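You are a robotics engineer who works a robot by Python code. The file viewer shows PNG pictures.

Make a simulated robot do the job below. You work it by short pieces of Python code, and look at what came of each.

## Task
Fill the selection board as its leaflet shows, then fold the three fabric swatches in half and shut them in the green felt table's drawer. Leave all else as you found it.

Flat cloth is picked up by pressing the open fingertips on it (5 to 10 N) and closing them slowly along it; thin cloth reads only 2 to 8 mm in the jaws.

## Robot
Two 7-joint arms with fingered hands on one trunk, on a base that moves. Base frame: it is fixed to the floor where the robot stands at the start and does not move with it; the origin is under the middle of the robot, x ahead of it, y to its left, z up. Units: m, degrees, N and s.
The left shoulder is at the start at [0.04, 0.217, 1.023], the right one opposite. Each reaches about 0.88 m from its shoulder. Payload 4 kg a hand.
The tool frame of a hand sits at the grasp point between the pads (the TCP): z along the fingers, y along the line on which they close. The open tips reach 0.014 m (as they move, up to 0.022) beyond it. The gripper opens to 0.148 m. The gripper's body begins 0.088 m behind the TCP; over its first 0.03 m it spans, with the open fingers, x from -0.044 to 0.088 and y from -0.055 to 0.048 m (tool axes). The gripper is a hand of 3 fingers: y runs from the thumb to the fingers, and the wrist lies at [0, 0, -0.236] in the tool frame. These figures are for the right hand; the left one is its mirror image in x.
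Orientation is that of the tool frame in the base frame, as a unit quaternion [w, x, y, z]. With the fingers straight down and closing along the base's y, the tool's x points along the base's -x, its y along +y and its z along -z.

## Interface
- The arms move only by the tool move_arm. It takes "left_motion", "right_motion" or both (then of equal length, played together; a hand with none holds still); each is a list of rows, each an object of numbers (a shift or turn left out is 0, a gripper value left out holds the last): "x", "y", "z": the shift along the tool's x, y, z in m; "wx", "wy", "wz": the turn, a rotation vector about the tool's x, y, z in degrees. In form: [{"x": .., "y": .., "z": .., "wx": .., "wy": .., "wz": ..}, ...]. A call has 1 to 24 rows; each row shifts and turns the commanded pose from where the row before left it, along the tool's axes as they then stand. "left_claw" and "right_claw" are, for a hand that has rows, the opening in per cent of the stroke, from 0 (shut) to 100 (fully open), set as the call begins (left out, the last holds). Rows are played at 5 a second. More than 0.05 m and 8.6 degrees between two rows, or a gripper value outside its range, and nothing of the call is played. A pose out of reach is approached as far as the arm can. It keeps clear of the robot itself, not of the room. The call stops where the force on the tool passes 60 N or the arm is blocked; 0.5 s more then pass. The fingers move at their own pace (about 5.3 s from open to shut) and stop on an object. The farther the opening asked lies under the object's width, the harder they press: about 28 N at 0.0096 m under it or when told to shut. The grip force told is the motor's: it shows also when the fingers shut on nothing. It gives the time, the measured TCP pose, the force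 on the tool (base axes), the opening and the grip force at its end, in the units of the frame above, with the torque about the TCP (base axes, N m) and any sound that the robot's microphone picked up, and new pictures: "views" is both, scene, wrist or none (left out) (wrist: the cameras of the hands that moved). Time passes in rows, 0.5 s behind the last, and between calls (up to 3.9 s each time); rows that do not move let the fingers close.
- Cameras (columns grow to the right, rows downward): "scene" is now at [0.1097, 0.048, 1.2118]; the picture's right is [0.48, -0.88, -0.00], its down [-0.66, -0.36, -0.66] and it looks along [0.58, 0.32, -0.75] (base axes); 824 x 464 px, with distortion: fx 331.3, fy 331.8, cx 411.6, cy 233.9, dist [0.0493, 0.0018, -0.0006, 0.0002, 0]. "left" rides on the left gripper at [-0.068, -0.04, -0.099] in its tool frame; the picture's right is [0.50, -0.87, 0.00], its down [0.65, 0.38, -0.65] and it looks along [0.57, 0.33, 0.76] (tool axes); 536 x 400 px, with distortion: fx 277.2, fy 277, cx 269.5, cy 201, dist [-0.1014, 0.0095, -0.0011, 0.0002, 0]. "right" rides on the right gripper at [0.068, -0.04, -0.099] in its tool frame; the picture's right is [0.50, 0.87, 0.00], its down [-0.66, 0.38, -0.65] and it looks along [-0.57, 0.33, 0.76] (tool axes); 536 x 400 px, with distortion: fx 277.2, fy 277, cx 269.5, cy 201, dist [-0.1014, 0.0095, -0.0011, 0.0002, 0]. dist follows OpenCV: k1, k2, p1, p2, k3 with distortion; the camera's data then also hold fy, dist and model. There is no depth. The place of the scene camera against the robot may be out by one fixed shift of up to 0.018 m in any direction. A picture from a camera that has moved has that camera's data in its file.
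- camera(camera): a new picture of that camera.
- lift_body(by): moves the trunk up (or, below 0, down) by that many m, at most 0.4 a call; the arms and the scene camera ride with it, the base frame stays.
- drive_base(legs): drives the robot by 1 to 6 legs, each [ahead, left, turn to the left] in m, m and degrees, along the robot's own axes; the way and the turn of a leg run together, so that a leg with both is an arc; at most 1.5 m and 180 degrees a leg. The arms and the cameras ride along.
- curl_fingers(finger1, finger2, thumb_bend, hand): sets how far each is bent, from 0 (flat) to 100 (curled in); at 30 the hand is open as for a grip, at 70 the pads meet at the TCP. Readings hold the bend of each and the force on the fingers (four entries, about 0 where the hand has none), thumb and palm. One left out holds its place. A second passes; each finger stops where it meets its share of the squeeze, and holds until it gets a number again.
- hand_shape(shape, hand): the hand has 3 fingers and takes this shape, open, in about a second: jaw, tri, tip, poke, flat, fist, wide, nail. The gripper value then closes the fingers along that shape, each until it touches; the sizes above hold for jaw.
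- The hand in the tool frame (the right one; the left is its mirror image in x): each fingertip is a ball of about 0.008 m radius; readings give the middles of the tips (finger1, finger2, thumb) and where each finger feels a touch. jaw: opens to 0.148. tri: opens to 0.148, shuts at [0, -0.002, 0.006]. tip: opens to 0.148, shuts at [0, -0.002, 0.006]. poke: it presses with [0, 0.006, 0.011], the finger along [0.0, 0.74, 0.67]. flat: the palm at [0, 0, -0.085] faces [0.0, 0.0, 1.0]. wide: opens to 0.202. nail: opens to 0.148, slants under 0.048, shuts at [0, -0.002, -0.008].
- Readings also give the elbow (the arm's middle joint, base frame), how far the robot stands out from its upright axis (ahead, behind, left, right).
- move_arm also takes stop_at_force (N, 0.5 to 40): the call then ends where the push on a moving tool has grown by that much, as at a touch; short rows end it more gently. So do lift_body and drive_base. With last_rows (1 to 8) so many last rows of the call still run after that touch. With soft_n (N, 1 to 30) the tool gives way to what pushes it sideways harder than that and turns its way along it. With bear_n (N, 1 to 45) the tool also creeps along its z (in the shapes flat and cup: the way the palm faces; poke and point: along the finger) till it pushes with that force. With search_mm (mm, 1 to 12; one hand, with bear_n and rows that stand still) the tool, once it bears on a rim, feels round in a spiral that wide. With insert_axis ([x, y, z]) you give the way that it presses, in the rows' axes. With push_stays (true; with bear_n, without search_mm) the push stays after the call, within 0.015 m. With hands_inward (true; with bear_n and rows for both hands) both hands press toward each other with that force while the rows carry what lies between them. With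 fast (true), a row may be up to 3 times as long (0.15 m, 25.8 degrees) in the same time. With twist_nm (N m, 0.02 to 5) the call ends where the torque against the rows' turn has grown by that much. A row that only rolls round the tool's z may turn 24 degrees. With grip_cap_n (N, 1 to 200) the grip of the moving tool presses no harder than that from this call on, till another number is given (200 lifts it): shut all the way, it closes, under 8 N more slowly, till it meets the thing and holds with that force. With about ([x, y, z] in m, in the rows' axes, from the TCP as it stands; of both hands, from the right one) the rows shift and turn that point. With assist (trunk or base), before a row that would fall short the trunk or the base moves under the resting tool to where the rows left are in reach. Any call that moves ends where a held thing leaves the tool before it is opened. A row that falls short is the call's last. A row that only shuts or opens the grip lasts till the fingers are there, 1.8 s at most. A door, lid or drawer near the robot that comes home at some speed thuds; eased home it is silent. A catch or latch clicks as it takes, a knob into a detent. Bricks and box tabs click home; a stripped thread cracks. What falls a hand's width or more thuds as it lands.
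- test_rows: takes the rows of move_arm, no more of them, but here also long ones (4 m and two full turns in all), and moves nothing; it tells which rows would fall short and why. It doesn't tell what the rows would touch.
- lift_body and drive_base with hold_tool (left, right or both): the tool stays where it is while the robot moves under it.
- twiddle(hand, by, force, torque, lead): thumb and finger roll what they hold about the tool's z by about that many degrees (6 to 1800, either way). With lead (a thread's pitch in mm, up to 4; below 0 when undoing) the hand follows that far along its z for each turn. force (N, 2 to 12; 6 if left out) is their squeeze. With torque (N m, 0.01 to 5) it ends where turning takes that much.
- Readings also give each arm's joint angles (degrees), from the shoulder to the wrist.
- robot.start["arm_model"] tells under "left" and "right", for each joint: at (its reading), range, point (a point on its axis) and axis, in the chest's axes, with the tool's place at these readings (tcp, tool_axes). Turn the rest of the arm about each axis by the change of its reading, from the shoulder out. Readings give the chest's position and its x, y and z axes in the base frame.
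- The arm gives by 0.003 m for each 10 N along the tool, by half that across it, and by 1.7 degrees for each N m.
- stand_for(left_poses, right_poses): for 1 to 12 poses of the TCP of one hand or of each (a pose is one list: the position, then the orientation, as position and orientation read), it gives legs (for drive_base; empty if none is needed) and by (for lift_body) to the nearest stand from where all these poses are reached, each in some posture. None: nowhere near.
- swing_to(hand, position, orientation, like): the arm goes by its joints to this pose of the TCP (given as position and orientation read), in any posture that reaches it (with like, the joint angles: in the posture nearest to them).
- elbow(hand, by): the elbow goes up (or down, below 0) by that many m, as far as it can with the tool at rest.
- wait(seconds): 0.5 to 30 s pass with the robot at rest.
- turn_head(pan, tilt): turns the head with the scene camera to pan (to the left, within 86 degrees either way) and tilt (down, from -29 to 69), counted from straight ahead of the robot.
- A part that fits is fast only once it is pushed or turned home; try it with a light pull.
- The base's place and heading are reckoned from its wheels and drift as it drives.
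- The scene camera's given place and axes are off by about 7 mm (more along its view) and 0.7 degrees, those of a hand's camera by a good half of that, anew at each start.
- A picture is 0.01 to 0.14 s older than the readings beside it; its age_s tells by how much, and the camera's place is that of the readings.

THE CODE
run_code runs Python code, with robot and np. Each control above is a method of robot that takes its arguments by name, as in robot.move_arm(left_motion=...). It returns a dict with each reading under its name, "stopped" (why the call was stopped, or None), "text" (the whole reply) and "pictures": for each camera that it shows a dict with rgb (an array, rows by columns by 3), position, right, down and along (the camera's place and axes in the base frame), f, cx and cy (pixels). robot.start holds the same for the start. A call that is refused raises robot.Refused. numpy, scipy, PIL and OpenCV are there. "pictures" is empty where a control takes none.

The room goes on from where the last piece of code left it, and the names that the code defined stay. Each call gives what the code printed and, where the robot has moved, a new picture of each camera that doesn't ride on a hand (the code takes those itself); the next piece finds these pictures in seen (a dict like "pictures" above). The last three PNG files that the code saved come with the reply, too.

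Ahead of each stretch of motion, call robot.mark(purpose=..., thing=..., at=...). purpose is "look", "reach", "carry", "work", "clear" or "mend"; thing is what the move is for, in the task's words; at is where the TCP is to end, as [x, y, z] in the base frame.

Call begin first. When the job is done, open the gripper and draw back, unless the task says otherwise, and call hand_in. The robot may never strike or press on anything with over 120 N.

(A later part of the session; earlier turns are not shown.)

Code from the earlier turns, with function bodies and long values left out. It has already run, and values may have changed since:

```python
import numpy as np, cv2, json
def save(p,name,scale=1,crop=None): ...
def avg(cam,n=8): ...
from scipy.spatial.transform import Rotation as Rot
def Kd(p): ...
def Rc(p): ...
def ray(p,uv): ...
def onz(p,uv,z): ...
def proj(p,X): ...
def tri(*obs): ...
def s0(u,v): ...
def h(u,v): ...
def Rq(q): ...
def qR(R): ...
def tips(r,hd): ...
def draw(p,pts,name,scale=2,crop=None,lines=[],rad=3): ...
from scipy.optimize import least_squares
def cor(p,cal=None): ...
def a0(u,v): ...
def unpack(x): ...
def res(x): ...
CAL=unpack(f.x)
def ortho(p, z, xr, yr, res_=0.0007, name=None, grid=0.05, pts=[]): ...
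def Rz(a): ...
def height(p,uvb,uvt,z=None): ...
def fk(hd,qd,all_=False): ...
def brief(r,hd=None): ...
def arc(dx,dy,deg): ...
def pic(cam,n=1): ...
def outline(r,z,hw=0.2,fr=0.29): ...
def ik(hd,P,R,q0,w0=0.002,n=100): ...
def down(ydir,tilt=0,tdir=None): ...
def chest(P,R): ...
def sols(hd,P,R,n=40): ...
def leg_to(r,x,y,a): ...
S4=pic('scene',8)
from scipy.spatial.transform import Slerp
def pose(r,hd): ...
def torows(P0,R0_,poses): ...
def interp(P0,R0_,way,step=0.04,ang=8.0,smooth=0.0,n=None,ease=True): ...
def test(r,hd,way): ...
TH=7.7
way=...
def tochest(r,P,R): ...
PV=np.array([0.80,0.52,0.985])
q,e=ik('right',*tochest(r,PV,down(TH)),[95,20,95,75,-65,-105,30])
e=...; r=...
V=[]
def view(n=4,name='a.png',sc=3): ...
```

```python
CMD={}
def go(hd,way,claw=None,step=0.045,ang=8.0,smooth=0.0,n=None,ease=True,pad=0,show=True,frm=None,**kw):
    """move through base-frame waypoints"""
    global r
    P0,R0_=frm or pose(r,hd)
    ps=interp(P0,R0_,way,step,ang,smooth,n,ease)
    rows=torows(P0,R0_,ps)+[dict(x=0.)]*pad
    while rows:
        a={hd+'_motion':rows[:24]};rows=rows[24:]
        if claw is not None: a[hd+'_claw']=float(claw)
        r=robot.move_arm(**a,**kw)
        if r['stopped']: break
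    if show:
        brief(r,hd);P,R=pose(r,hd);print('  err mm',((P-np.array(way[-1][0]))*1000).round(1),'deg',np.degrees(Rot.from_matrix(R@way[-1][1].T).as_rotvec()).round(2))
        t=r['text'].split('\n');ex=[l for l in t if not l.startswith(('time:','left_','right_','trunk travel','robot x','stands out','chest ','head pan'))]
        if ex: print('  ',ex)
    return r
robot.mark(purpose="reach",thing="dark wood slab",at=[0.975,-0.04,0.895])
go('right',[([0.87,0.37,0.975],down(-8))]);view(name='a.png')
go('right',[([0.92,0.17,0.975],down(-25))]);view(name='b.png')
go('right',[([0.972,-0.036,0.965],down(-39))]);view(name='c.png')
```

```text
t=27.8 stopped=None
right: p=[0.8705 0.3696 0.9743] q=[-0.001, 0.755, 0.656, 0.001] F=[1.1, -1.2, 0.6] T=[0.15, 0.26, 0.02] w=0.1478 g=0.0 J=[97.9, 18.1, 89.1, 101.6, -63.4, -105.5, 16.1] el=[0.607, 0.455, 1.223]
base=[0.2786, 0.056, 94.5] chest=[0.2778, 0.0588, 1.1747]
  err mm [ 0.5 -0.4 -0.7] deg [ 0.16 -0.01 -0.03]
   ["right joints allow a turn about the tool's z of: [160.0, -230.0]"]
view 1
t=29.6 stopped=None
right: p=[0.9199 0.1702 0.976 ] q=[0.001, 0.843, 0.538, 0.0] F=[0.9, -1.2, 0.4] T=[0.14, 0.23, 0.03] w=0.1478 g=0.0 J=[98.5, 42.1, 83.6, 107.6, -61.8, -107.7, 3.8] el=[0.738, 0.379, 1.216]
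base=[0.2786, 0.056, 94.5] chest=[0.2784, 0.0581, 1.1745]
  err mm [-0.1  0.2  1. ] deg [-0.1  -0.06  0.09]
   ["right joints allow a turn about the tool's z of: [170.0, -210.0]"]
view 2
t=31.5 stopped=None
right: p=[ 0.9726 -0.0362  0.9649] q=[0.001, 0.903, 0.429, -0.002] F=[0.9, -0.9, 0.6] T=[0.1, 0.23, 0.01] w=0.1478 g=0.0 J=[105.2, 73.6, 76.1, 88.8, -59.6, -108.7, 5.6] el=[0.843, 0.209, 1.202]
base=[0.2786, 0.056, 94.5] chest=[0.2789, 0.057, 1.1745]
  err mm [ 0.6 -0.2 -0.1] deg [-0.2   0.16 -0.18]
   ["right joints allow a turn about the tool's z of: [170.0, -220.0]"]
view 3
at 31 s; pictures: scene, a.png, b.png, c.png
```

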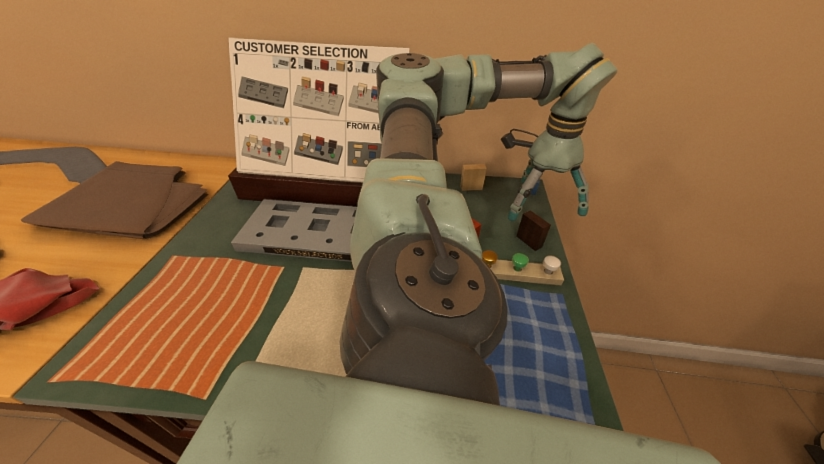

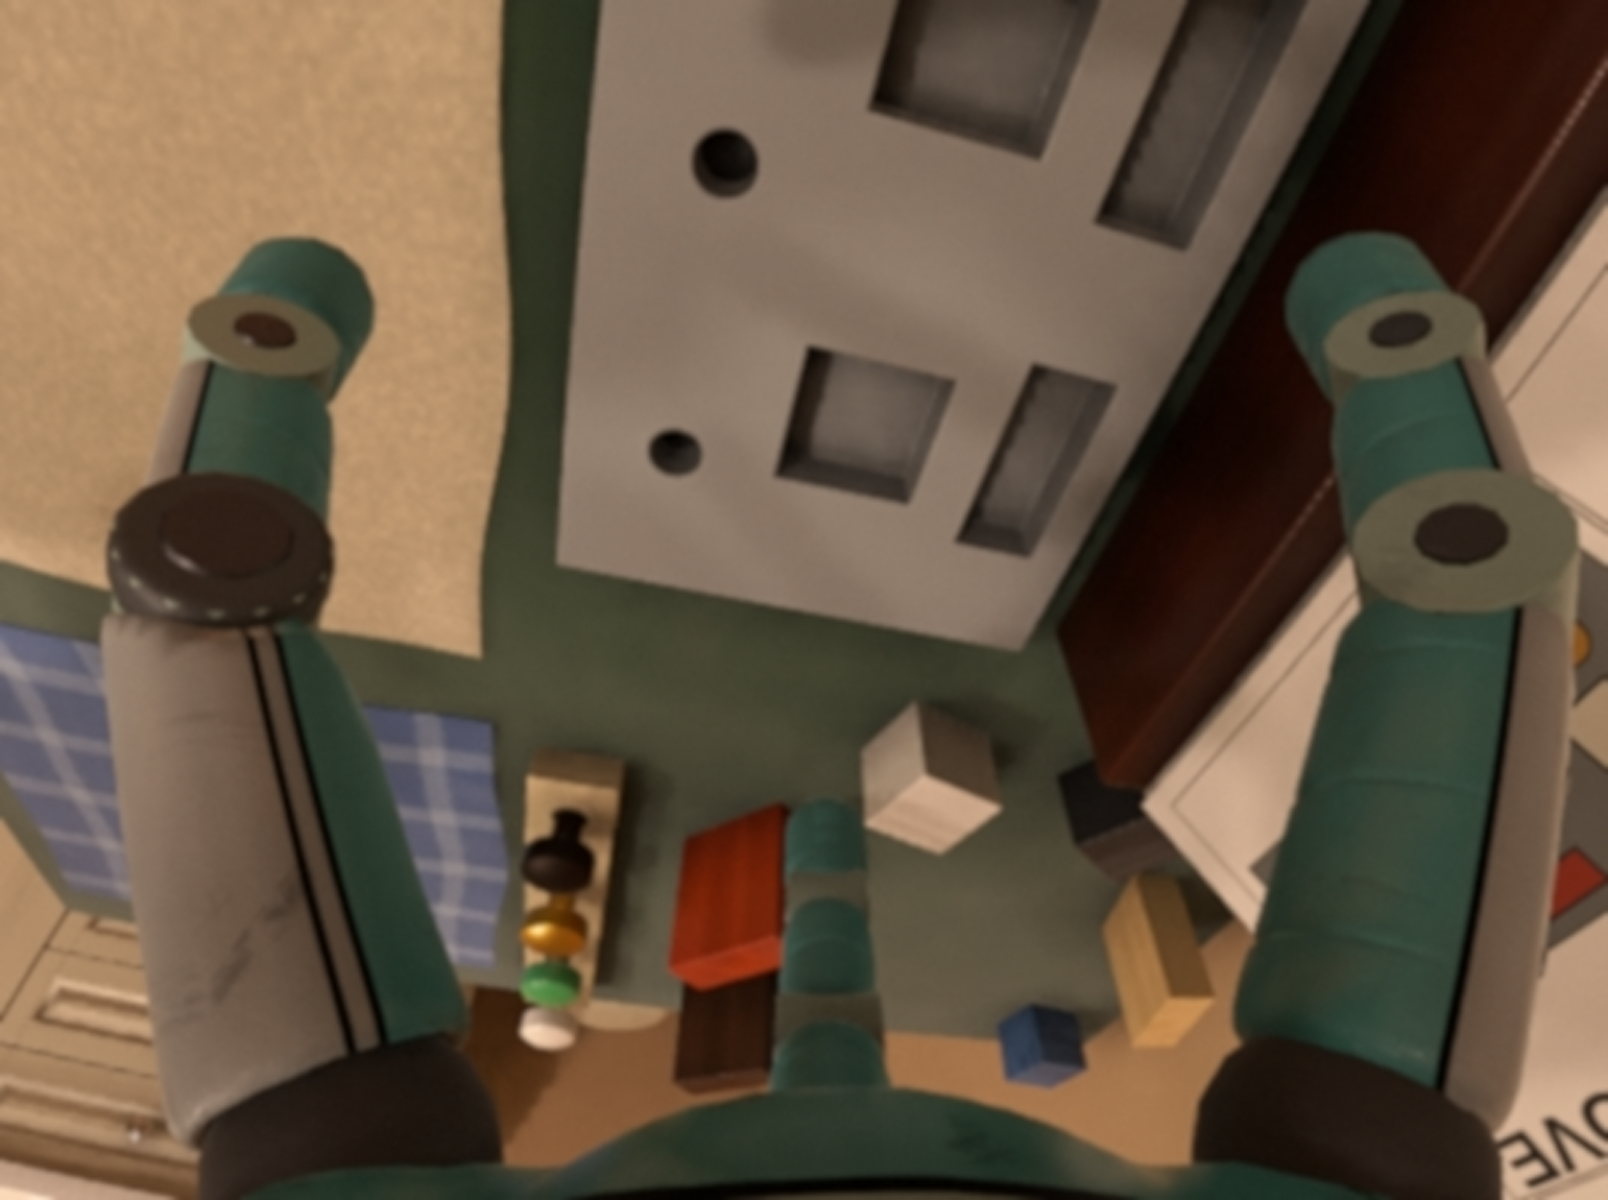

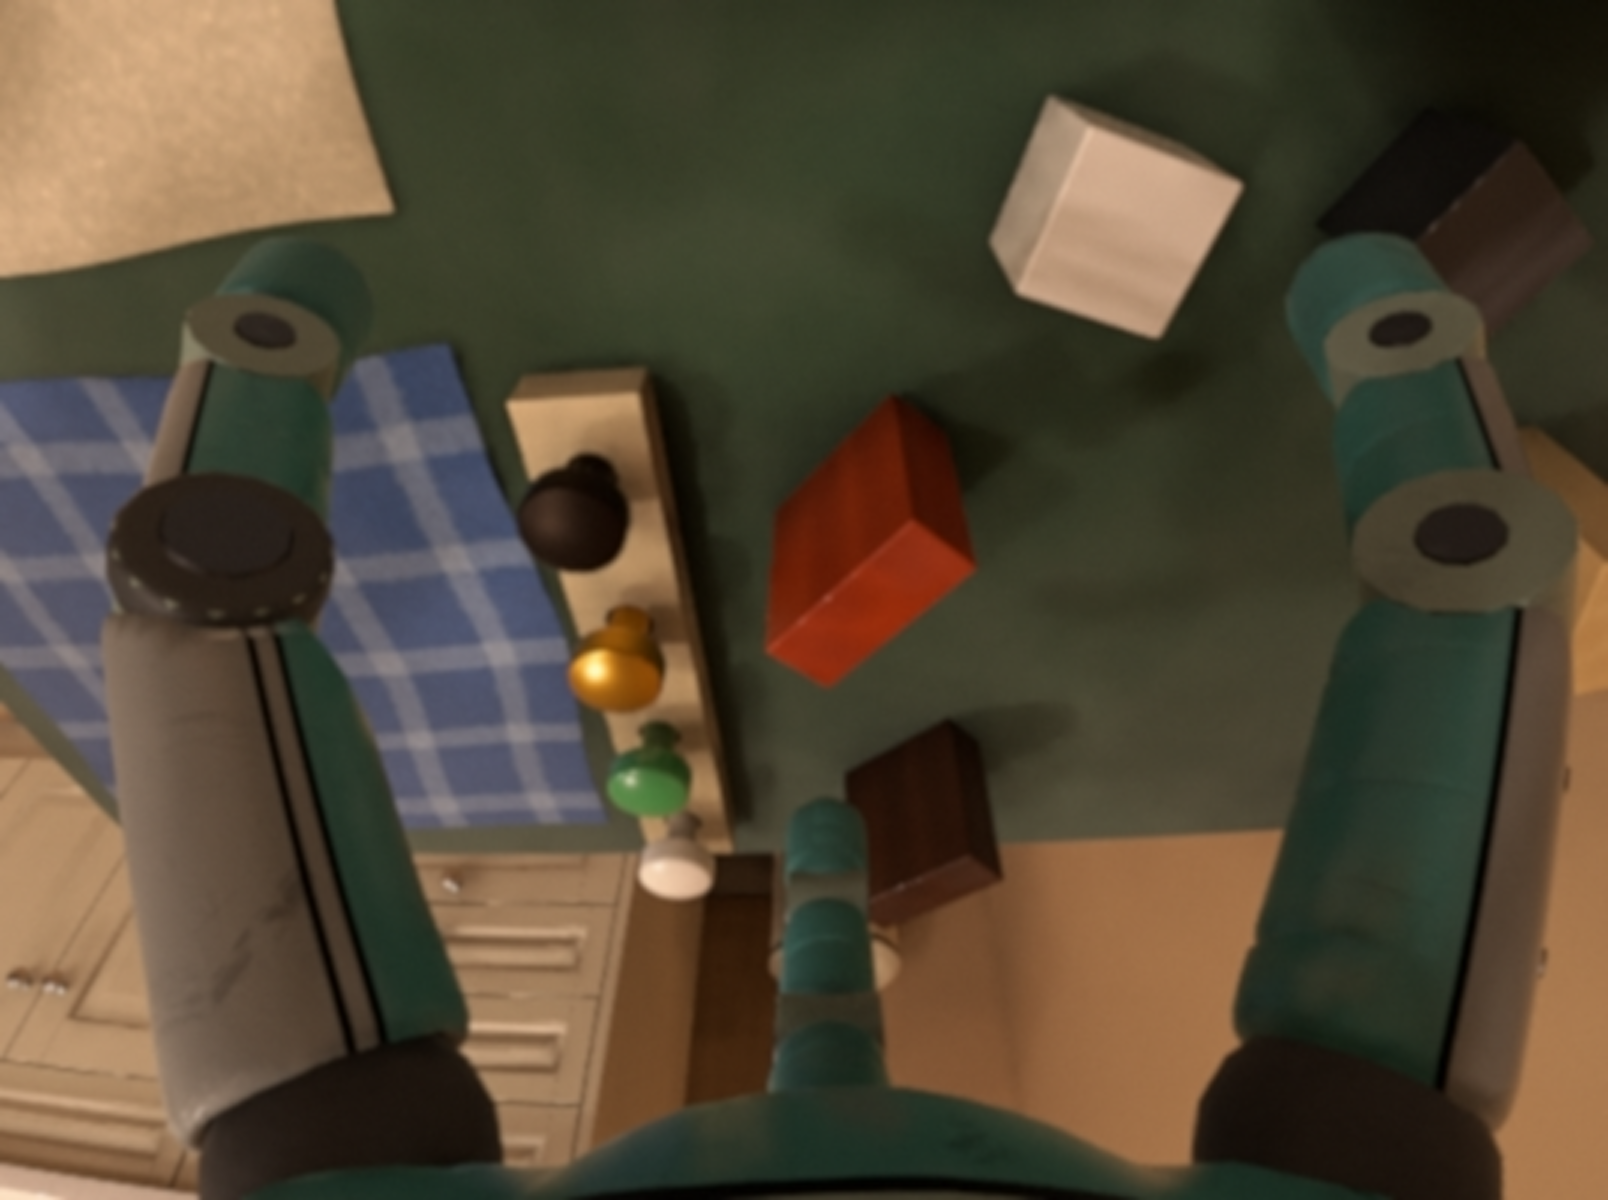

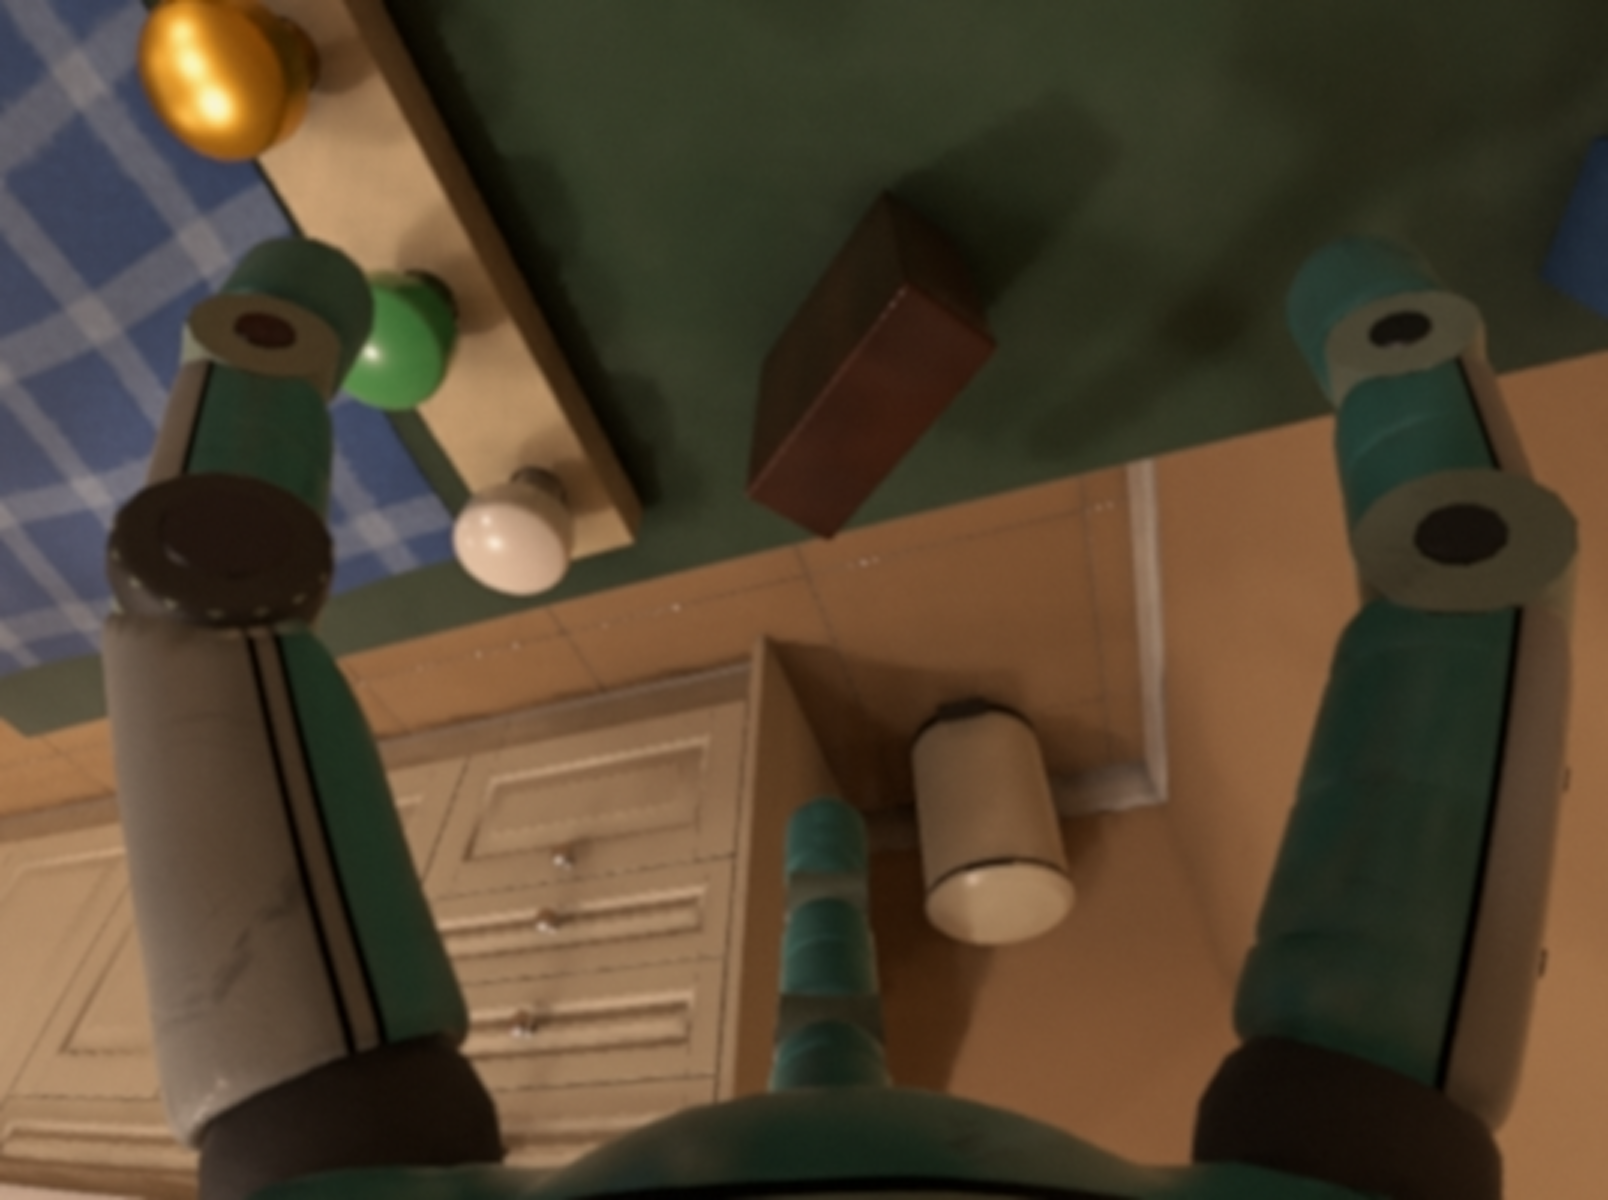

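```python
def t3(u,v): return ((u+.5)/3-.5,(v+.5)/3-.5)
S4['cam']='scene'
PAR=dict(c0=0,c1=0,c2=0,c3=0,c4=0,c5=0,zt=0.8416,bx=0.885,by=0.44,bth=7.7,bh=0.026,sp=0.1,sq=0.042,sa=0.047,sl=0.064,st=0.026,ha=-0.052,hp=0.078,hr=0.007,bf=-0.08,bb=0.072,bw=0.167,
 slab_t=0.022,slab_w=0.06,slab_h=0.065,cube_a=0.038,cube_h=0.038,
 dark_x=0.975,dark_y=-0.04,dark_th=-39,red_x=0.93,red_y=0.105,red_th=-31,wood_x=1.158,wood_y=0.118,wood_th=21,
 white_x=0.985,white_y=0.2,white_th=-10,black_x=1.083,black_y=0.205,black_th=-40,blue_x=1.19,blue_y=-0.04,blue_th=0)
for i in range(6): PAR['c%d'%i]=CAL['right'][i]; PAR['s%d'%i]=0.
def camof(p,P):
    if p['cam']=='right': return cor(p,{'right':np.array([P['c%d'%i] for i in range(6)])})
    q=cor(p); 
    if p['cam']=='scene': q=cor(q,{'scene':np.array([P['s%d'%i] for i in range(6)])})
    return q
def B(P,a,b,dz=0): return np.array([P['bx'],P['by'],P['zt']+P['bh']+dz])+Rz(P['bth'])@[a,b,0]
def sqc(P,k,c): return B(P,c[0]*P['sq']/2,k*P['sp']+c[1]*P['sq']/2)
def slc(P,k,c): return B(P,P['sa']+c[0]*P['st']/2,k*P['sp']+c[1]*P['sl']/2)
def hole(P,k): return B(P,P['ha'],(1.5-k)*P['hp'])
def dims(P,n): return (P['slab_t'],P['slab_w'],P['slab_h']) if n in('dark','red','wood') else (P['cube_a'],P['cube_a'],P['cube_h'])
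def boxc(P,n,c):
    d=dims(P,n);return np.array([P[n+'_x'],P[n+'_y'],P['zt']])+Rz(P[n+'_th'])@[c[0]*d[0]/2,c[1]*d[1]/2,c[2]*d[2]]
FL,BL,BR,FR=(-1,1),(1,1),(1,-1),(-1,-1)
OB=[]
def ob(p,f,uv,sg=0.5): OB.append((p,f,np.array(uv),sg))
for k,uv in enumerate([(947,229),(795,462),(688,630),(610,751)]): ob(V[0],lambda P,k=k:hole(P,k),t3(*uv))
for k,uv in ((2,(725,162)),(3,(675,452))): ob(V[1],lambda P,k=k:hole(P,k),t3(*uv))
def quad(p,f,k,uvs):
    for c,uv in zip((FL,BL,BR,FR),uvs):
        if uv: ob(p,lambda P,c=c:f(P,k,c),t3(*uv))
quad(V[0],sqc,1,[(1039,285),(1152,357),(1057,466),(949,405)]);quad(V[0],sqc,0,[(846,544),(946,592),(881,666),(786,626)]);quad(V[0],sqc,-1,[(718,719),(806,753),(761,802),(676,773)])
quad(V[0],slc,1,[(1224,362),(1280,404),(1139,547),(1084,514)]);quad(V[0],slc,0,[(1010,594),(1062,620),(960,719),(910,697)]);quad(V[0],slc,-1,[(858,754),(906,772),None,None])
quad(V[1],sqc,0,[None,None,(1041,159),(868,107)]);quad(V[1],sqc,-1,[(808,345),(956,380),(909,503),(775,475)])
quad(V[1],slc,0,[None,None,(1187,250),(1094,222)]);quad(V[1],slc,-1,[(1034,363),(1116,384),(1031,557),(956,542)])
ob(V[0],lambda P:B(P,P['bf'],-P['bw']),t3(507,788));ob(V[1],lambda P:B(P,P['bf'],-P['bw']),t3(556,565));ob(V[1],lambda P:B(P,P['bb'],-P['bw']),t3(1022,651))
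def bx(p,n,L,cv=t3):
    for c,uv in L: ob(p,lambda P,c=c:boxc(P,n,c),cv(*uv),0.8)
bx(V[3],'dark',[((-1,1,1),(904,288)),((1,1,1),(997,345)),((1,-1,1),(830,540)),((-1,-1,1),(748,493)),((-1,1,0),(888,190))])
bx(V[2],'dark',[((-1,1,0),(948,719)),((-1,-1,0),(846,774)),((1,1,1),(1003,877)),((-1,1,1),(967,855))])
bx(V[2],'red',[((-1,1,1),(911,521)),((1,1,1),(976,567)),((1,-1,1),(828,688)),((-1,-1,1),(766,652)),((-1,1,0),(894,395))])
bx(V[1],'red',[((-1,-1,1),(670,970)),((1,-1,1),(700,990)),((-1,1,0),(782,803)),((-1,-1,0),(686,839))])
bx(V[2],'white',[((-1,1,1),(1091,125)),((1,1,1),(1244,185)),((1,-1,1),(1159,339)),((-1,-1,1),(1017,293)),((-1,1,0),(1050,95)),((-1,-1,0),(989,241))])
bx(V[1],'white',[((-1,1,1),(927,773)),((1,1,1),(1002,806)),((1,-1,1),(940,854)),((-1,-1,1),(866,822)),((-1,1,0),(918,702))])
bx(V[2],'black',[((-1,1,1),(1520,141)),((1,1,1),(1595,238)),((-1,-1,0),(1317,222))])
bx(V[1],'wood',[((-1,1,1),(1168,997)),((1,1,1),(1214,997)),((1,-1,1),(1175,1045)),((-1,-1,1),(1137,1046)),((-1,-1,0),(1103,932))])
def fit(keys,obs,extra=None,prior=True,loss='soft_l1'):
    x0=np.array([PAR[k] for k in keys],float);sc=np.array([1. if k.endswith('th') else .005 for k in keys])
    def f(x):
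        P=dict(PAR);P.update(zip(keys,x0+x*sc));o=[];cams={}
        for p,g,uv,sg in obs:
            if id(p) not in cams: cams[id(p)]=camof(p,P)
            o+=list((proj(cams[id(p)],g(P))[0]-uv)/sg)
        if extra: o+=list(extra(P))
        for k in keys:
            if k in PRI: o.append((P[k]-PRI[k][0])/PRI[k][1])
        o+=list(x*0.02)
        return np.array(o)
    o=least_squares(f,np.zeros(len(keys)),loss=loss);PAR.update(zip(keys,x0+o.x*sc))
    sd=np.sqrt(np.diag(np.linalg.pinv(o.jac.T@o.jac)))*sc
    print('cost',round(o.cost,1),'n',len(o.fun));print(', '.join(f'{k}={PAR[k]:.4f}({d:.4f})' for k,d in zip(keys,sd)));return o
PRI={'c0':(0,.002),'c1':(0,.002),'c2':(0,.003),'c3':(0,.006),'c4':(0,.006),'c5':(0,.006)}
for i in range(6): PRI['s%d'%i]=(0,.01)
o=fit([k for k in PAR if k[0]!='s' or not k[1].isdigit()],OB)
print(np.abs(o.fun[:2*len(OB)]).reshape(-1,2).max(1).round(1))
```

```text
cost 24.1 n 211
c0=-0.0000(0.0020), c1=-0.0003(0.0019), c2=-0.0007(0.0028), c3=-0.0001(0.0023), c4=-0.0101(0.0032), c5=0.0005(0.0032), zt=0.8371(0.0030), bx=0.8828(0.0022), by=0.4403(0.0022), bth=7.6991(0.2044), bh=0.0270(0.0010), sp=0.1001(0.0004), sq=0.0414(0.0002), sa=0.0521(0.0003), sl=0.0615(0.0004), st=0.0249(0.0004), ha=-0.0503(0.0003), hp=0.0801(0.0003), hr=0.0070(0.2500), bf=-0.0820(0.0006), bb=0.0790(0.0007), bw=0.1702(0.0008), slab_t=0.0228(0.0005), slab_w=0.0588(0.0006), slab_h=0.0680(0.0008), cube_a=0.0395(0.0004), cube_h=0.0383(0.0009), dark_x=0.9817(0.0020), dark_y=-0.0450(0.0022), dark_th=-43.2555(0.5831), red_x=0.9401(0.0020), red_y=0.1014(0.0023), red_th=-34.9673(0.7178), wood_x=1.1710(0.0035), wood_y=0.1123(0.0036), wood_th=20.9607(1.3522), white_x=0.9915(0.0022), white_y=0.1969(0.0024), white_th=-11.6457(0.5465), black_x=1.0864(0.0027), black_y=0.2062(0.0027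), black_th=-27.7120(0.9734), blue_x=1.1900(0.2500), blue_y=-0.0400(0.2500), blue_th=0.0000(50.0000)
[0.2 0.2 0.5 0.8 0.4 0.2 0.4 1.  0.9 0.2 0.4 1.2 1.4 0.6 1.2 0.7 0.6 0.6 0.6 0.6 0.9 0.8 0.8 0.9 1.  1.  0.6 1.  1.  1.1 0.2 0.2 0.3 0.5 1.1 1.1 0.3
 1.  1.1 0.3 0.5 0.7 0.3 2.2 0.4 0.2 1.  1.5 0.5 0.5 0.6 1.  0.7 0.3 0.5 0.9 0.4 0.8 1.  0.7 0.5 0.1 0.3 0.6 0.6 0.7 0.7 0.5 0.4 0.6 0.8 0.4 1.3 0.5
 0.6 1.  0.3 0.4 1.  0.9]
at 31 s; pictures: none, as the robot has not moved
```

```python
from scipy.ndimage import map_coordinates, gaussian_filter
def fmask(p):
    m=np.zeros((400,536),np.uint8)
    if p['cam']!='right': return np.zeros(p['rgb'].shape[:2],np.uint8)
    if 'mask' in p: polys=p['mask']
    else: polys=[[(230,240),(330,225),(385,290),(345,420),(345,620),(420,800),(480,1020),(520,1150),(780,1070),(775,800),(825,785),(875,810),(900,1075),(1180,1150),(1225,1000),(1340,600),(1320,400),(1275,290),(1340,220),(1430,240),(1500,320),(1590,520),(1590,900),(1520,1200),(180,1200),(95,700),(95,520),(175,310)]]
    for pl in polys: cv2.fillPoly(m,[(np.array(pl)/3).astype(np.int32)],1)
    return m
def hits_box(o,X,C,R,d):
    # does the segment o->X (ending 1.5 mm short) pass through the box
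    v=X-o;L=np.linalg.norm(v);ol=R.T@(o-C);vl=R.T@v/L;lo=np.array([-d[0]/2,-d[1]/2,0])+2e-4;hi=np.array([d[0]/2,d[1]/2,d[2]])-2e-4
    with np.errstate(divide='ignore'): t1=(lo-ol)/vl;t2=(hi-ol)/vl
    a=np.minimum(t1,t2).max();b=np.maximum(t1,t2).min();return a<b and a<L-0.0005 and b>0
BOXE=[((a,b,0),(a,b,1)) for a in(-1,1) for b in(-1,1)]+[((-1,b,z),(1,b,z)) for b in(-1,1) for z in(0,1)]+[((a,-1,z),(a,1,z)) for a in(-1,1) for z in(0,1)]
def boxedges(n): return [(lambda P,c=c:boxc(P,n,c),lambda P,d=d:boxc(P,n,d)) for c,d in BOXE]
def rimedges(f,k):
    cs=[FL,BL,BR,FR];return [(lambda P,c=cs[i]:f(P,k,c),lambda P,d=cs[(i+1)%4]:f(P,k,d)) for i in range(4)]
def holeedges(k):
    def pt(P,a): return hole(P,k)+P['hr']*np.array([np.cos(a),np.sin(a),0])
    return [(lambda P,a=a:pt(P,a-.05),lambda P,a=a:pt(P,a+.05)) for a in np.arange(12)*np.pi/6]
def outl():
    c=[lambda P:B(P,P['bf'],-P['bw']),lambda P:B(P,P['bb'],-P['bw']),lambda P:B(P,P['bb'],P['bw']),lambda P:B(P,P['bf'],P['bw'])]
    return [(c[0],c[1]),(c[1],c[2]),(c[2],c[3])]
def measure(p,edges,occ=[],rng_=2.0,sp=5,thr=2.5,occb=[]):
    cam=camof(p,PAR);img=p['rgb'].astype(float);M=fmask(p);out=[];H,W=M.shape
    boxes=[(np.array([PAR[n+'_x'],PAR[n+'_y'],PAR['zt']]),Rz(PAR[n+'_th']),dims(PAR,n)) for n in occ]+occb
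    for fa,fb in edges:
        A,Bp=fa(PAR),fb(PAR)
        if min((A-cam['position'])@cam['along'],(Bp-cam['position'])@cam['along'])<0.02: continue
        u=proj(cam,[A,Bp]);L=np.linalg.norm(u[1]-u[0])
        if L>900: continue
        ts=[.5] if L<9 else np.linspace(3.5/L,1-3.5/L,min(12,max(2,int(L/sp))))
        T_=[];U=[];N=[]
        for t in ts:
            X=A+(Bp-A)*t
            if any(hits_box(cam['position'],X,*b) for b in boxes): continue
            uu=proj(cam,[X,X+(Bp-A)*.01]);tg=uu[1]-uu[0];tg/=np.linalg.norm(tg);nn=np.array([-tg[1],tg[0]]);c=uu[0]
            if not(5<c[0]<W-6 and 5<c[1]<H-6) or M[int(c[1]),int(c[0])]: continue
            ss=np.arange(-rng_-1,rng_+1.01,.25);tt=[-1,0,1] if L>=9 else [0]
            G=c[None,None]+ss[:,None,None]*nn+np.array(tt)[None,:,None]*tg
            pr=np.stack([map_coordinates(img[...,k],[G[...,1],G[...,0]],order=1).mean(1) for k in range(3)],1)
            g=np.linalg.norm(pr[8:]-pr[:-8],axis=1)/2;sc=ss[4:-4];i=g.argmax()
            if i==0 or i==len(g)-1 or g[i]<thr: continue
            w=np.clip(g-g[i]*.75,0,None);w[np.abs(sc-sc[i])>1.3]=0;d=(w*sc).sum()/w.sum()
            T_.append(t);U.append(c+d*nn);N.append(nn)
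        if T_: out.append((p,fa,fb,np.array(T_),np.array(U),np.array(N)))
    return out
def eres(ES,sg=0.5):
    byp={}
    for e in ES: byp.setdefault(id(e[0]),[]).append(e)
    def f(P):
        o=[]
        for es in byp.values():
            cam=camof(es[0][0],P)
            X=np.vstack([(lambda A,Bp:A+np.outer(e[3],Bp-A))(e[1](P),e[2](P)) for e in es])
            o.append(((proj(cam,X)-np.vstack([e[4] for e in es]))*np.vstack([e[5] for e in es])).sum(1)/sg)
        return np.concatenate(o)
    return f
ALL=['dark','red','wood','white','black','blue']
def boardedges(): return sum([rimedges(sqc,k)+rimedges(slc,k) for k in(-1,0,1)],[])+sum([holeedges(k) for k in range(4)],[])+outl()
def overlay(p,edges,name,scale=3,crop=None,pts=[]):
    draw(camof(p,PAR),pts,name,scale,crop,lines=[[a(PAR),b(PAR)] for a,b in edges])
for it in range(2):
    ES=measure(V[0],boardedges())+measure(V[1],boardedges())
    ES+=measure(V[0],boxedges('red')+boxedges('white'),ALL)+measure(V[1],boxedges('red')+boxedges('white')+boxedges('wood'),ALL)
    ES+=measure(V[2],boxedges('red')+boxedges('white')+boxedges('black')+boxedges('dark'),ALL)+measure(V[3],boxedges('dark'),ALL)
    o=fit([k for k in PAR if (k[0]!='s' or not k[1].isdigit()) and 'blue' not in k],[],eres(ES),loss='cauchy')
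print(np.std(o.fun))
overlay(V[1],boardedges()+sum([boxedges(n) for n in ALL],[]),'a.png')
overlay(V[2],sum([boxedges(n) for n in ALL],[]),'b.png')
overlay(V[3],sum([boxedges(n) for n in ALL],[]),'c.png')
```

```text
cost 77.1 n 875
c0=0.0004(0.0017), c1=0.0010(0.0024), c2=0.0017(0.0035), c3=0.0001(0.0009), c4=-0.0121(0.0021), c5=0.0036(0.0022), zt=0.8362(0.0039), bx=0.8843(0.0020), by=0.4377(0.0017), bth=7.4781(0.1712), bh=0.0266(0.0003), sp=0.1002(0.0003), sq=0.0419(0.0001), sa=0.0521(0.0002), sl=0.0621(0.0002), st=0.0258(0.0001), ha=-0.0501(0.0002), hp=0.0803(0.0002), hr=0.0075(0.0001), bf=-0.0810(0.2149), bb=0.0791(0.0004), bw=0.1706(0.0005), slab_t=0.0238(0.0001), slab_w=0.0588(0.0002), slab_h=0.0685(0.0003), cube_a=0.0403(0.0001), cube_h=0.0384(0.0002), dark_x=0.9811(0.0015), dark_y=-0.0474(0.0021), dark_th=-43.8540(0.2540), red_x=0.9400(0.0016), red_y=0.0999(0.0020), red_th=-35.6433(0.2989), wood_x=1.1698(0.0022), wood_y=0.1100(0.0027), wood_th=18.3546(0.5372), white_x=0.9917(0.0018), white_y=0.1940(0.0020), white_th=-11.6929(0.2847), black_x=1.0864(0.0020), black_y=0.2025(0.0023), black_th=-28.6670(0.4663)
cost 79.4 n 887
c0=0.0004(0.0018), c1=0.0010(0.0024), c2=0.0017(0.0035), c3=0.0001(0.0009), c4=-0.0122(0.0021), c5=0.0035(0.0022), zt=0.8361(0.0039), bx=0.8843(0.0021), by=0.4377(0.0017), bth=7.4824(0.1725), bh=0.0266(0.0003), sp=0.1002(0.0003), sq=0.0419(0.0001), sa=0.0521(0.0002), sl=0.0621(0.0002), st=0.0257(0.0001), ha=-0.0502(0.0002), hp=0.0803(0.0002), hr=0.0076(0.0001), bf=-0.0800(0.2061), bb=0.0791(0.0004), bw=0.1706(0.0005), slab_t=0.0238(0.0001), slab_w=0.0588(0.0003), slab_h=0.0686(0.0003), cube_a=0.0403(0.0001), cube_h=0.0384(0.0002), dark_x=0.9811(0.0016), dark_y=-0.0474(0.0021), dark_th=-43.8722(0.2619), red_x=0.9400(0.0016), red_y=0.0999(0.0020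), red_th=-35.6472(0.3075), wood_x=1.1694(0.0022), wood_y=0.1105(0.0027), wood_th=18.4429(0.5120), white_x=0.9918(0.0018), white_y=0.1940(0.0021), white_th=-11.6634(0.2845), black_x=1.0864(0.0020), black_y=0.2026(0.0023), black_th=-28.6824(0.4617)
0.5191789644396668
at 31 s; pictures: a.png, b.png, c.png
```

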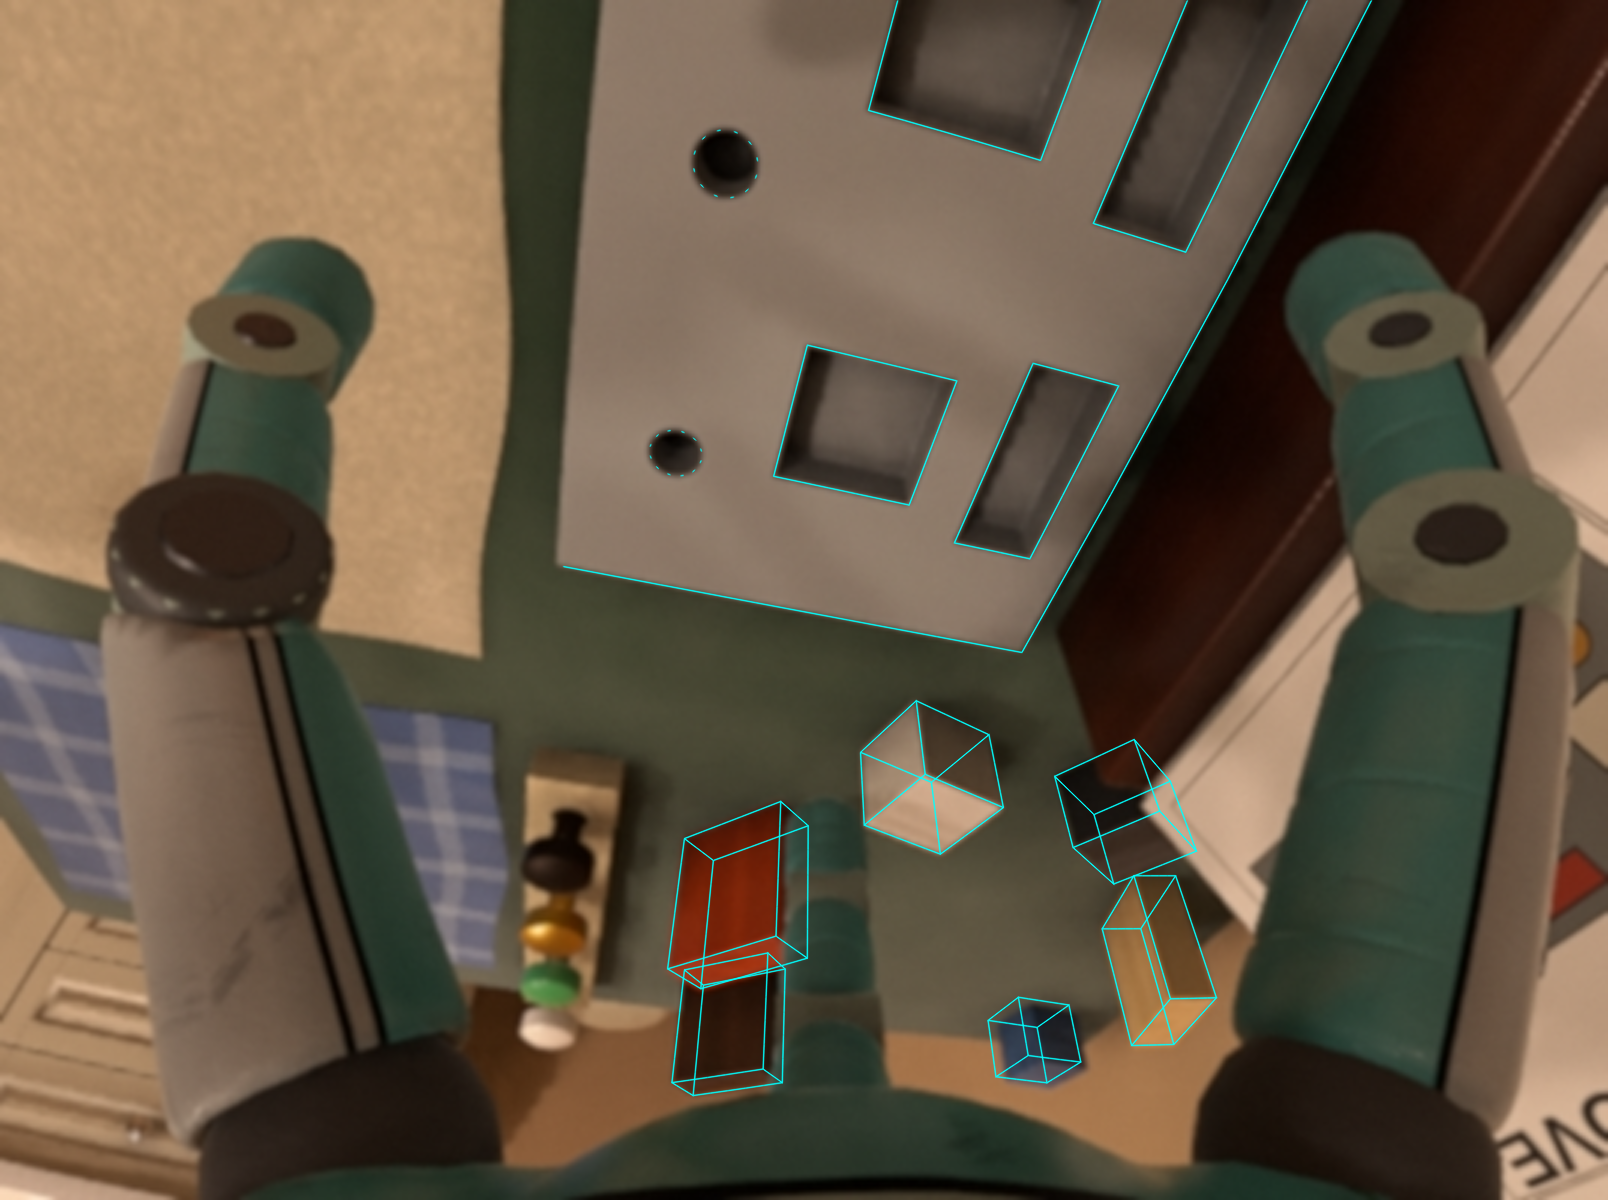

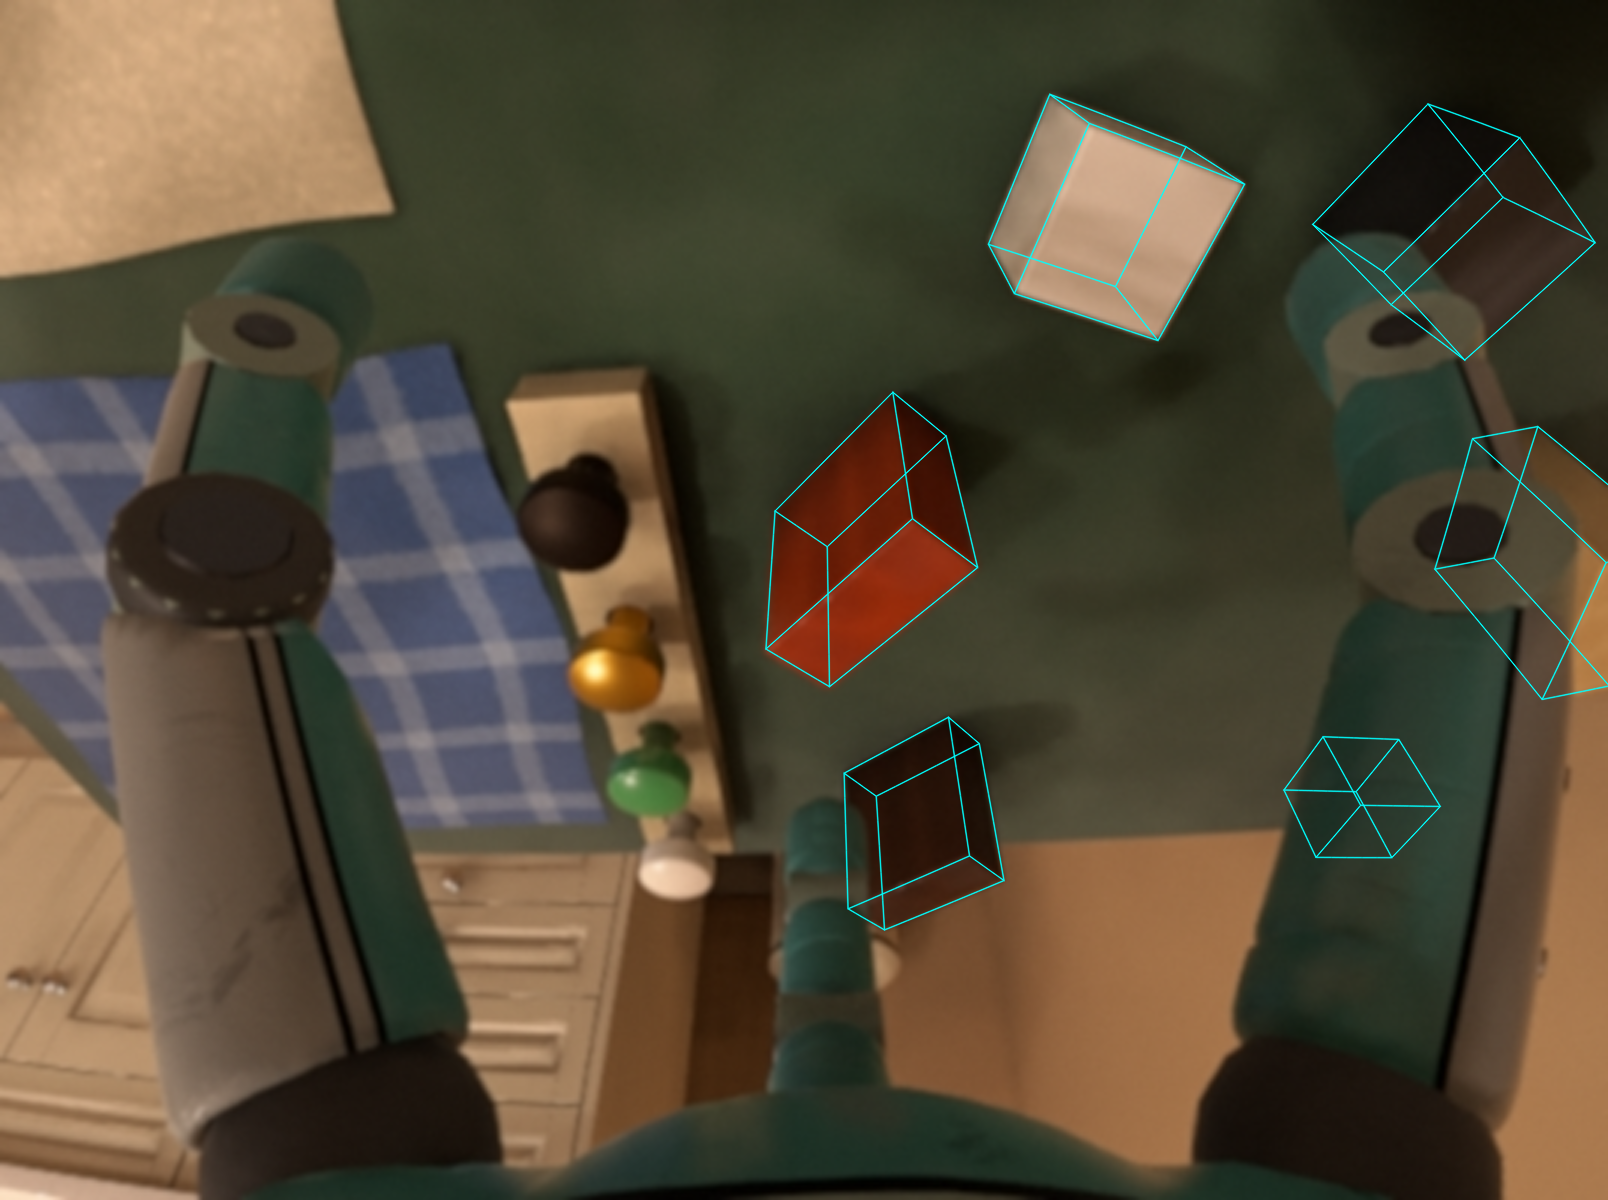

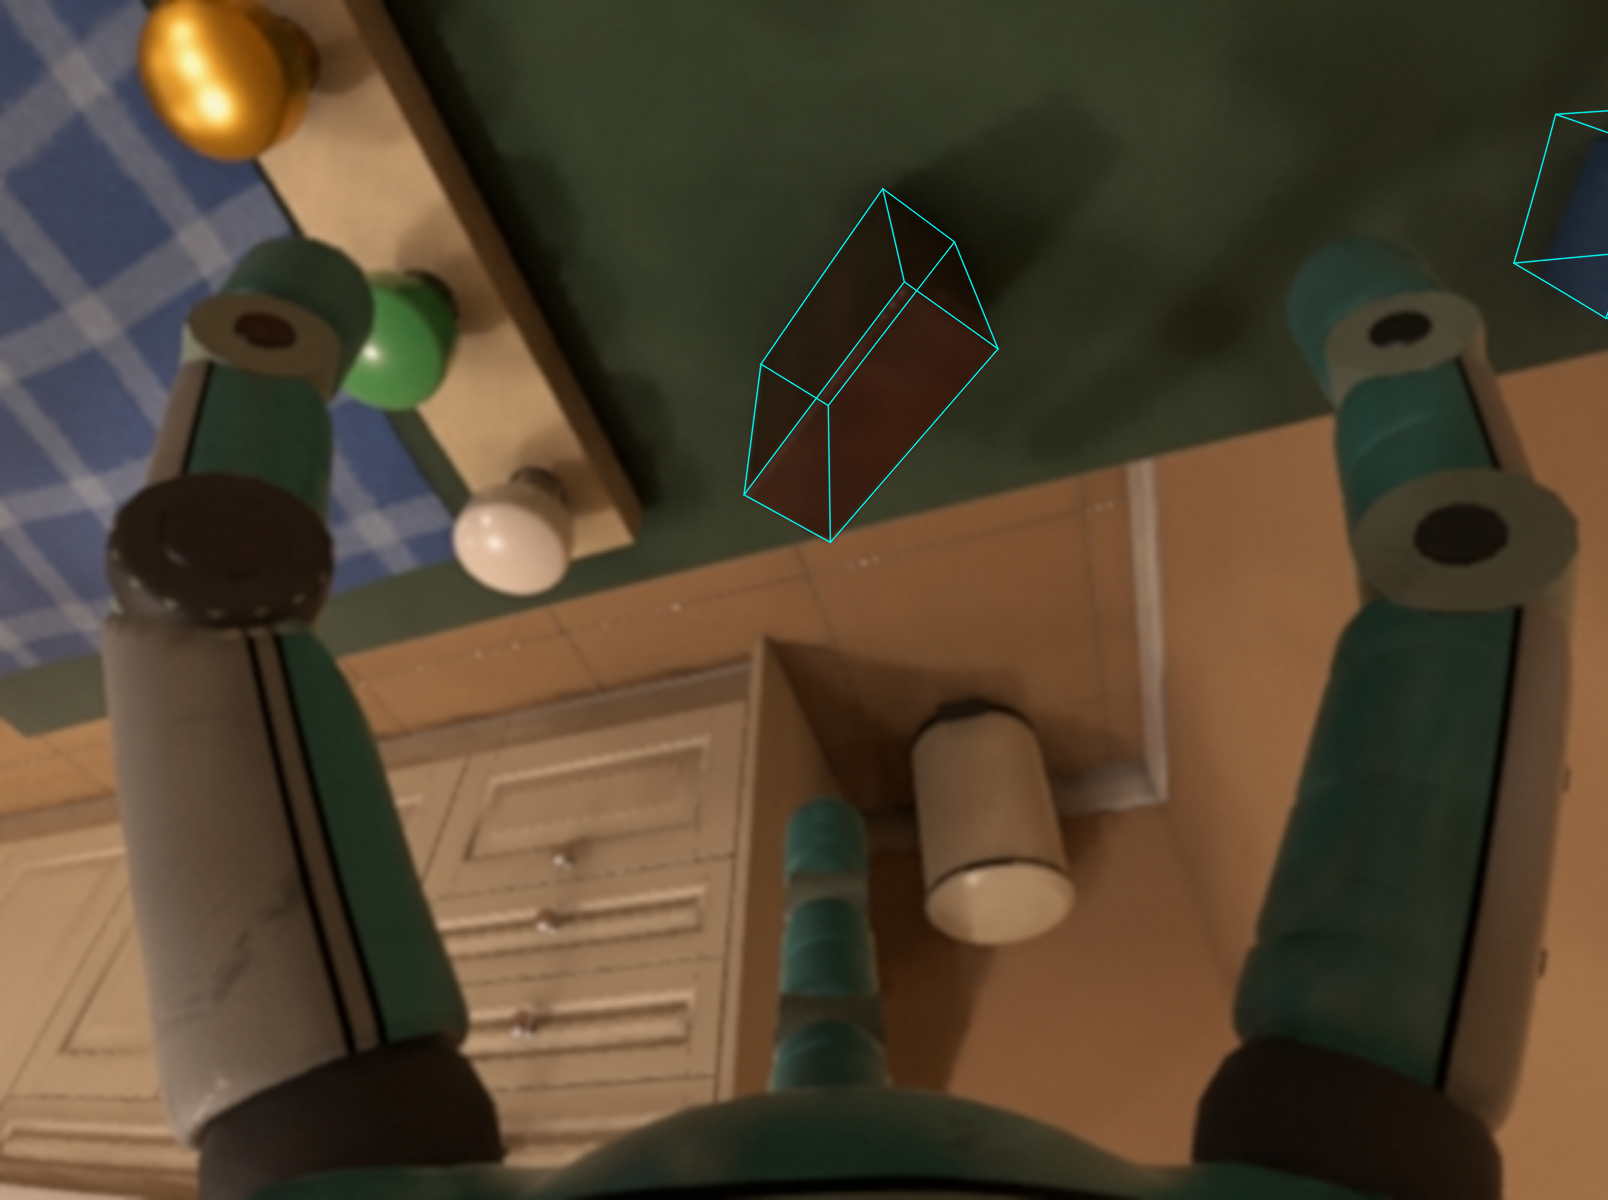

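```python
def pct(w): return w/0.148*100
def fing(hd='right'):
    print('  tips',r[hd+'_fingertips'],'bend',r[hd+'_bend'],'ff',r[hd+'_finger forces'],{k:v for k,v in r.items() if k.startswith(hd) and 'touch' in k})
def hold(hd='right',claw=None,n=5,**kw):
    global r
    a={hd+'_motion':[dict(x=0.)]*n}
    if claw is not None: a[hd+'_claw']=float(claw)
    r=robot.move_arm(**a,**kw);brief(r,hd);fing(hd)
    t=r['text'].split('\n');ex=[l for l in t if not l.startswith(('time:','left_','right_','trunk travel','robot x','stands out','chest ','head pan','right joints','left joints'))]
    if ex: print('  ',ex)
n='dark';Rg=down(PAR[n+'_th']);Pg=np.array([PAR[n+'_x'],PAR[n+'_y'],PAR['zt']+PAR['slab_h']-0.012])+Rg@[0,0.0065,0]
robot.mark(purpose="reach",thing="dark wood slab",at=Pg.tolist())
go('right',[(Pg+[0,0,0.045],Rg),(Pg,Rg)],claw=pct(0.07),n=12,smooth=0.01);fing()
view(name='a.png');overlay(V[-1],boxedges('dark'),'a.png',pts=tips(r,'right'))
```

```text
t=35.0 stopped=None
right: p=[ 0.9852 -0.0517  0.8928] q=[-0.002, 0.919, 0.393, -0.001] F=[0.8, -1.3, 1.1] T=[0.16, 0.21, 0.03] w=0.0688 g=0.1 J=[104.6, 78.1, 88.7, 83.5, -66.7, -92.9, 4.7] el=[0.85, 0.183, 1.1871]
base=[0.2786, 0.056, 94.5] chest=[0.2791, 0.0566, 1.1745]
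  err mm [-0.6  0.2  0.1] deg [0.17 0.2  0.18]
   ["right joints allow a turn about the tool's z of: [170.0, -180.0]"]
  tips [[0.0372, 0.0216, 0.006], [-0.0367, 0.0207, 0.0066], [-0.0001, -0.0425, 0.0067]] bend [51.0, 51.0, 51.0] ff [0.1, 0.1, 0.1, 0.0, 0.1, 0.0] {}
view 4
at 35 s; pictures: scene, a.png
```

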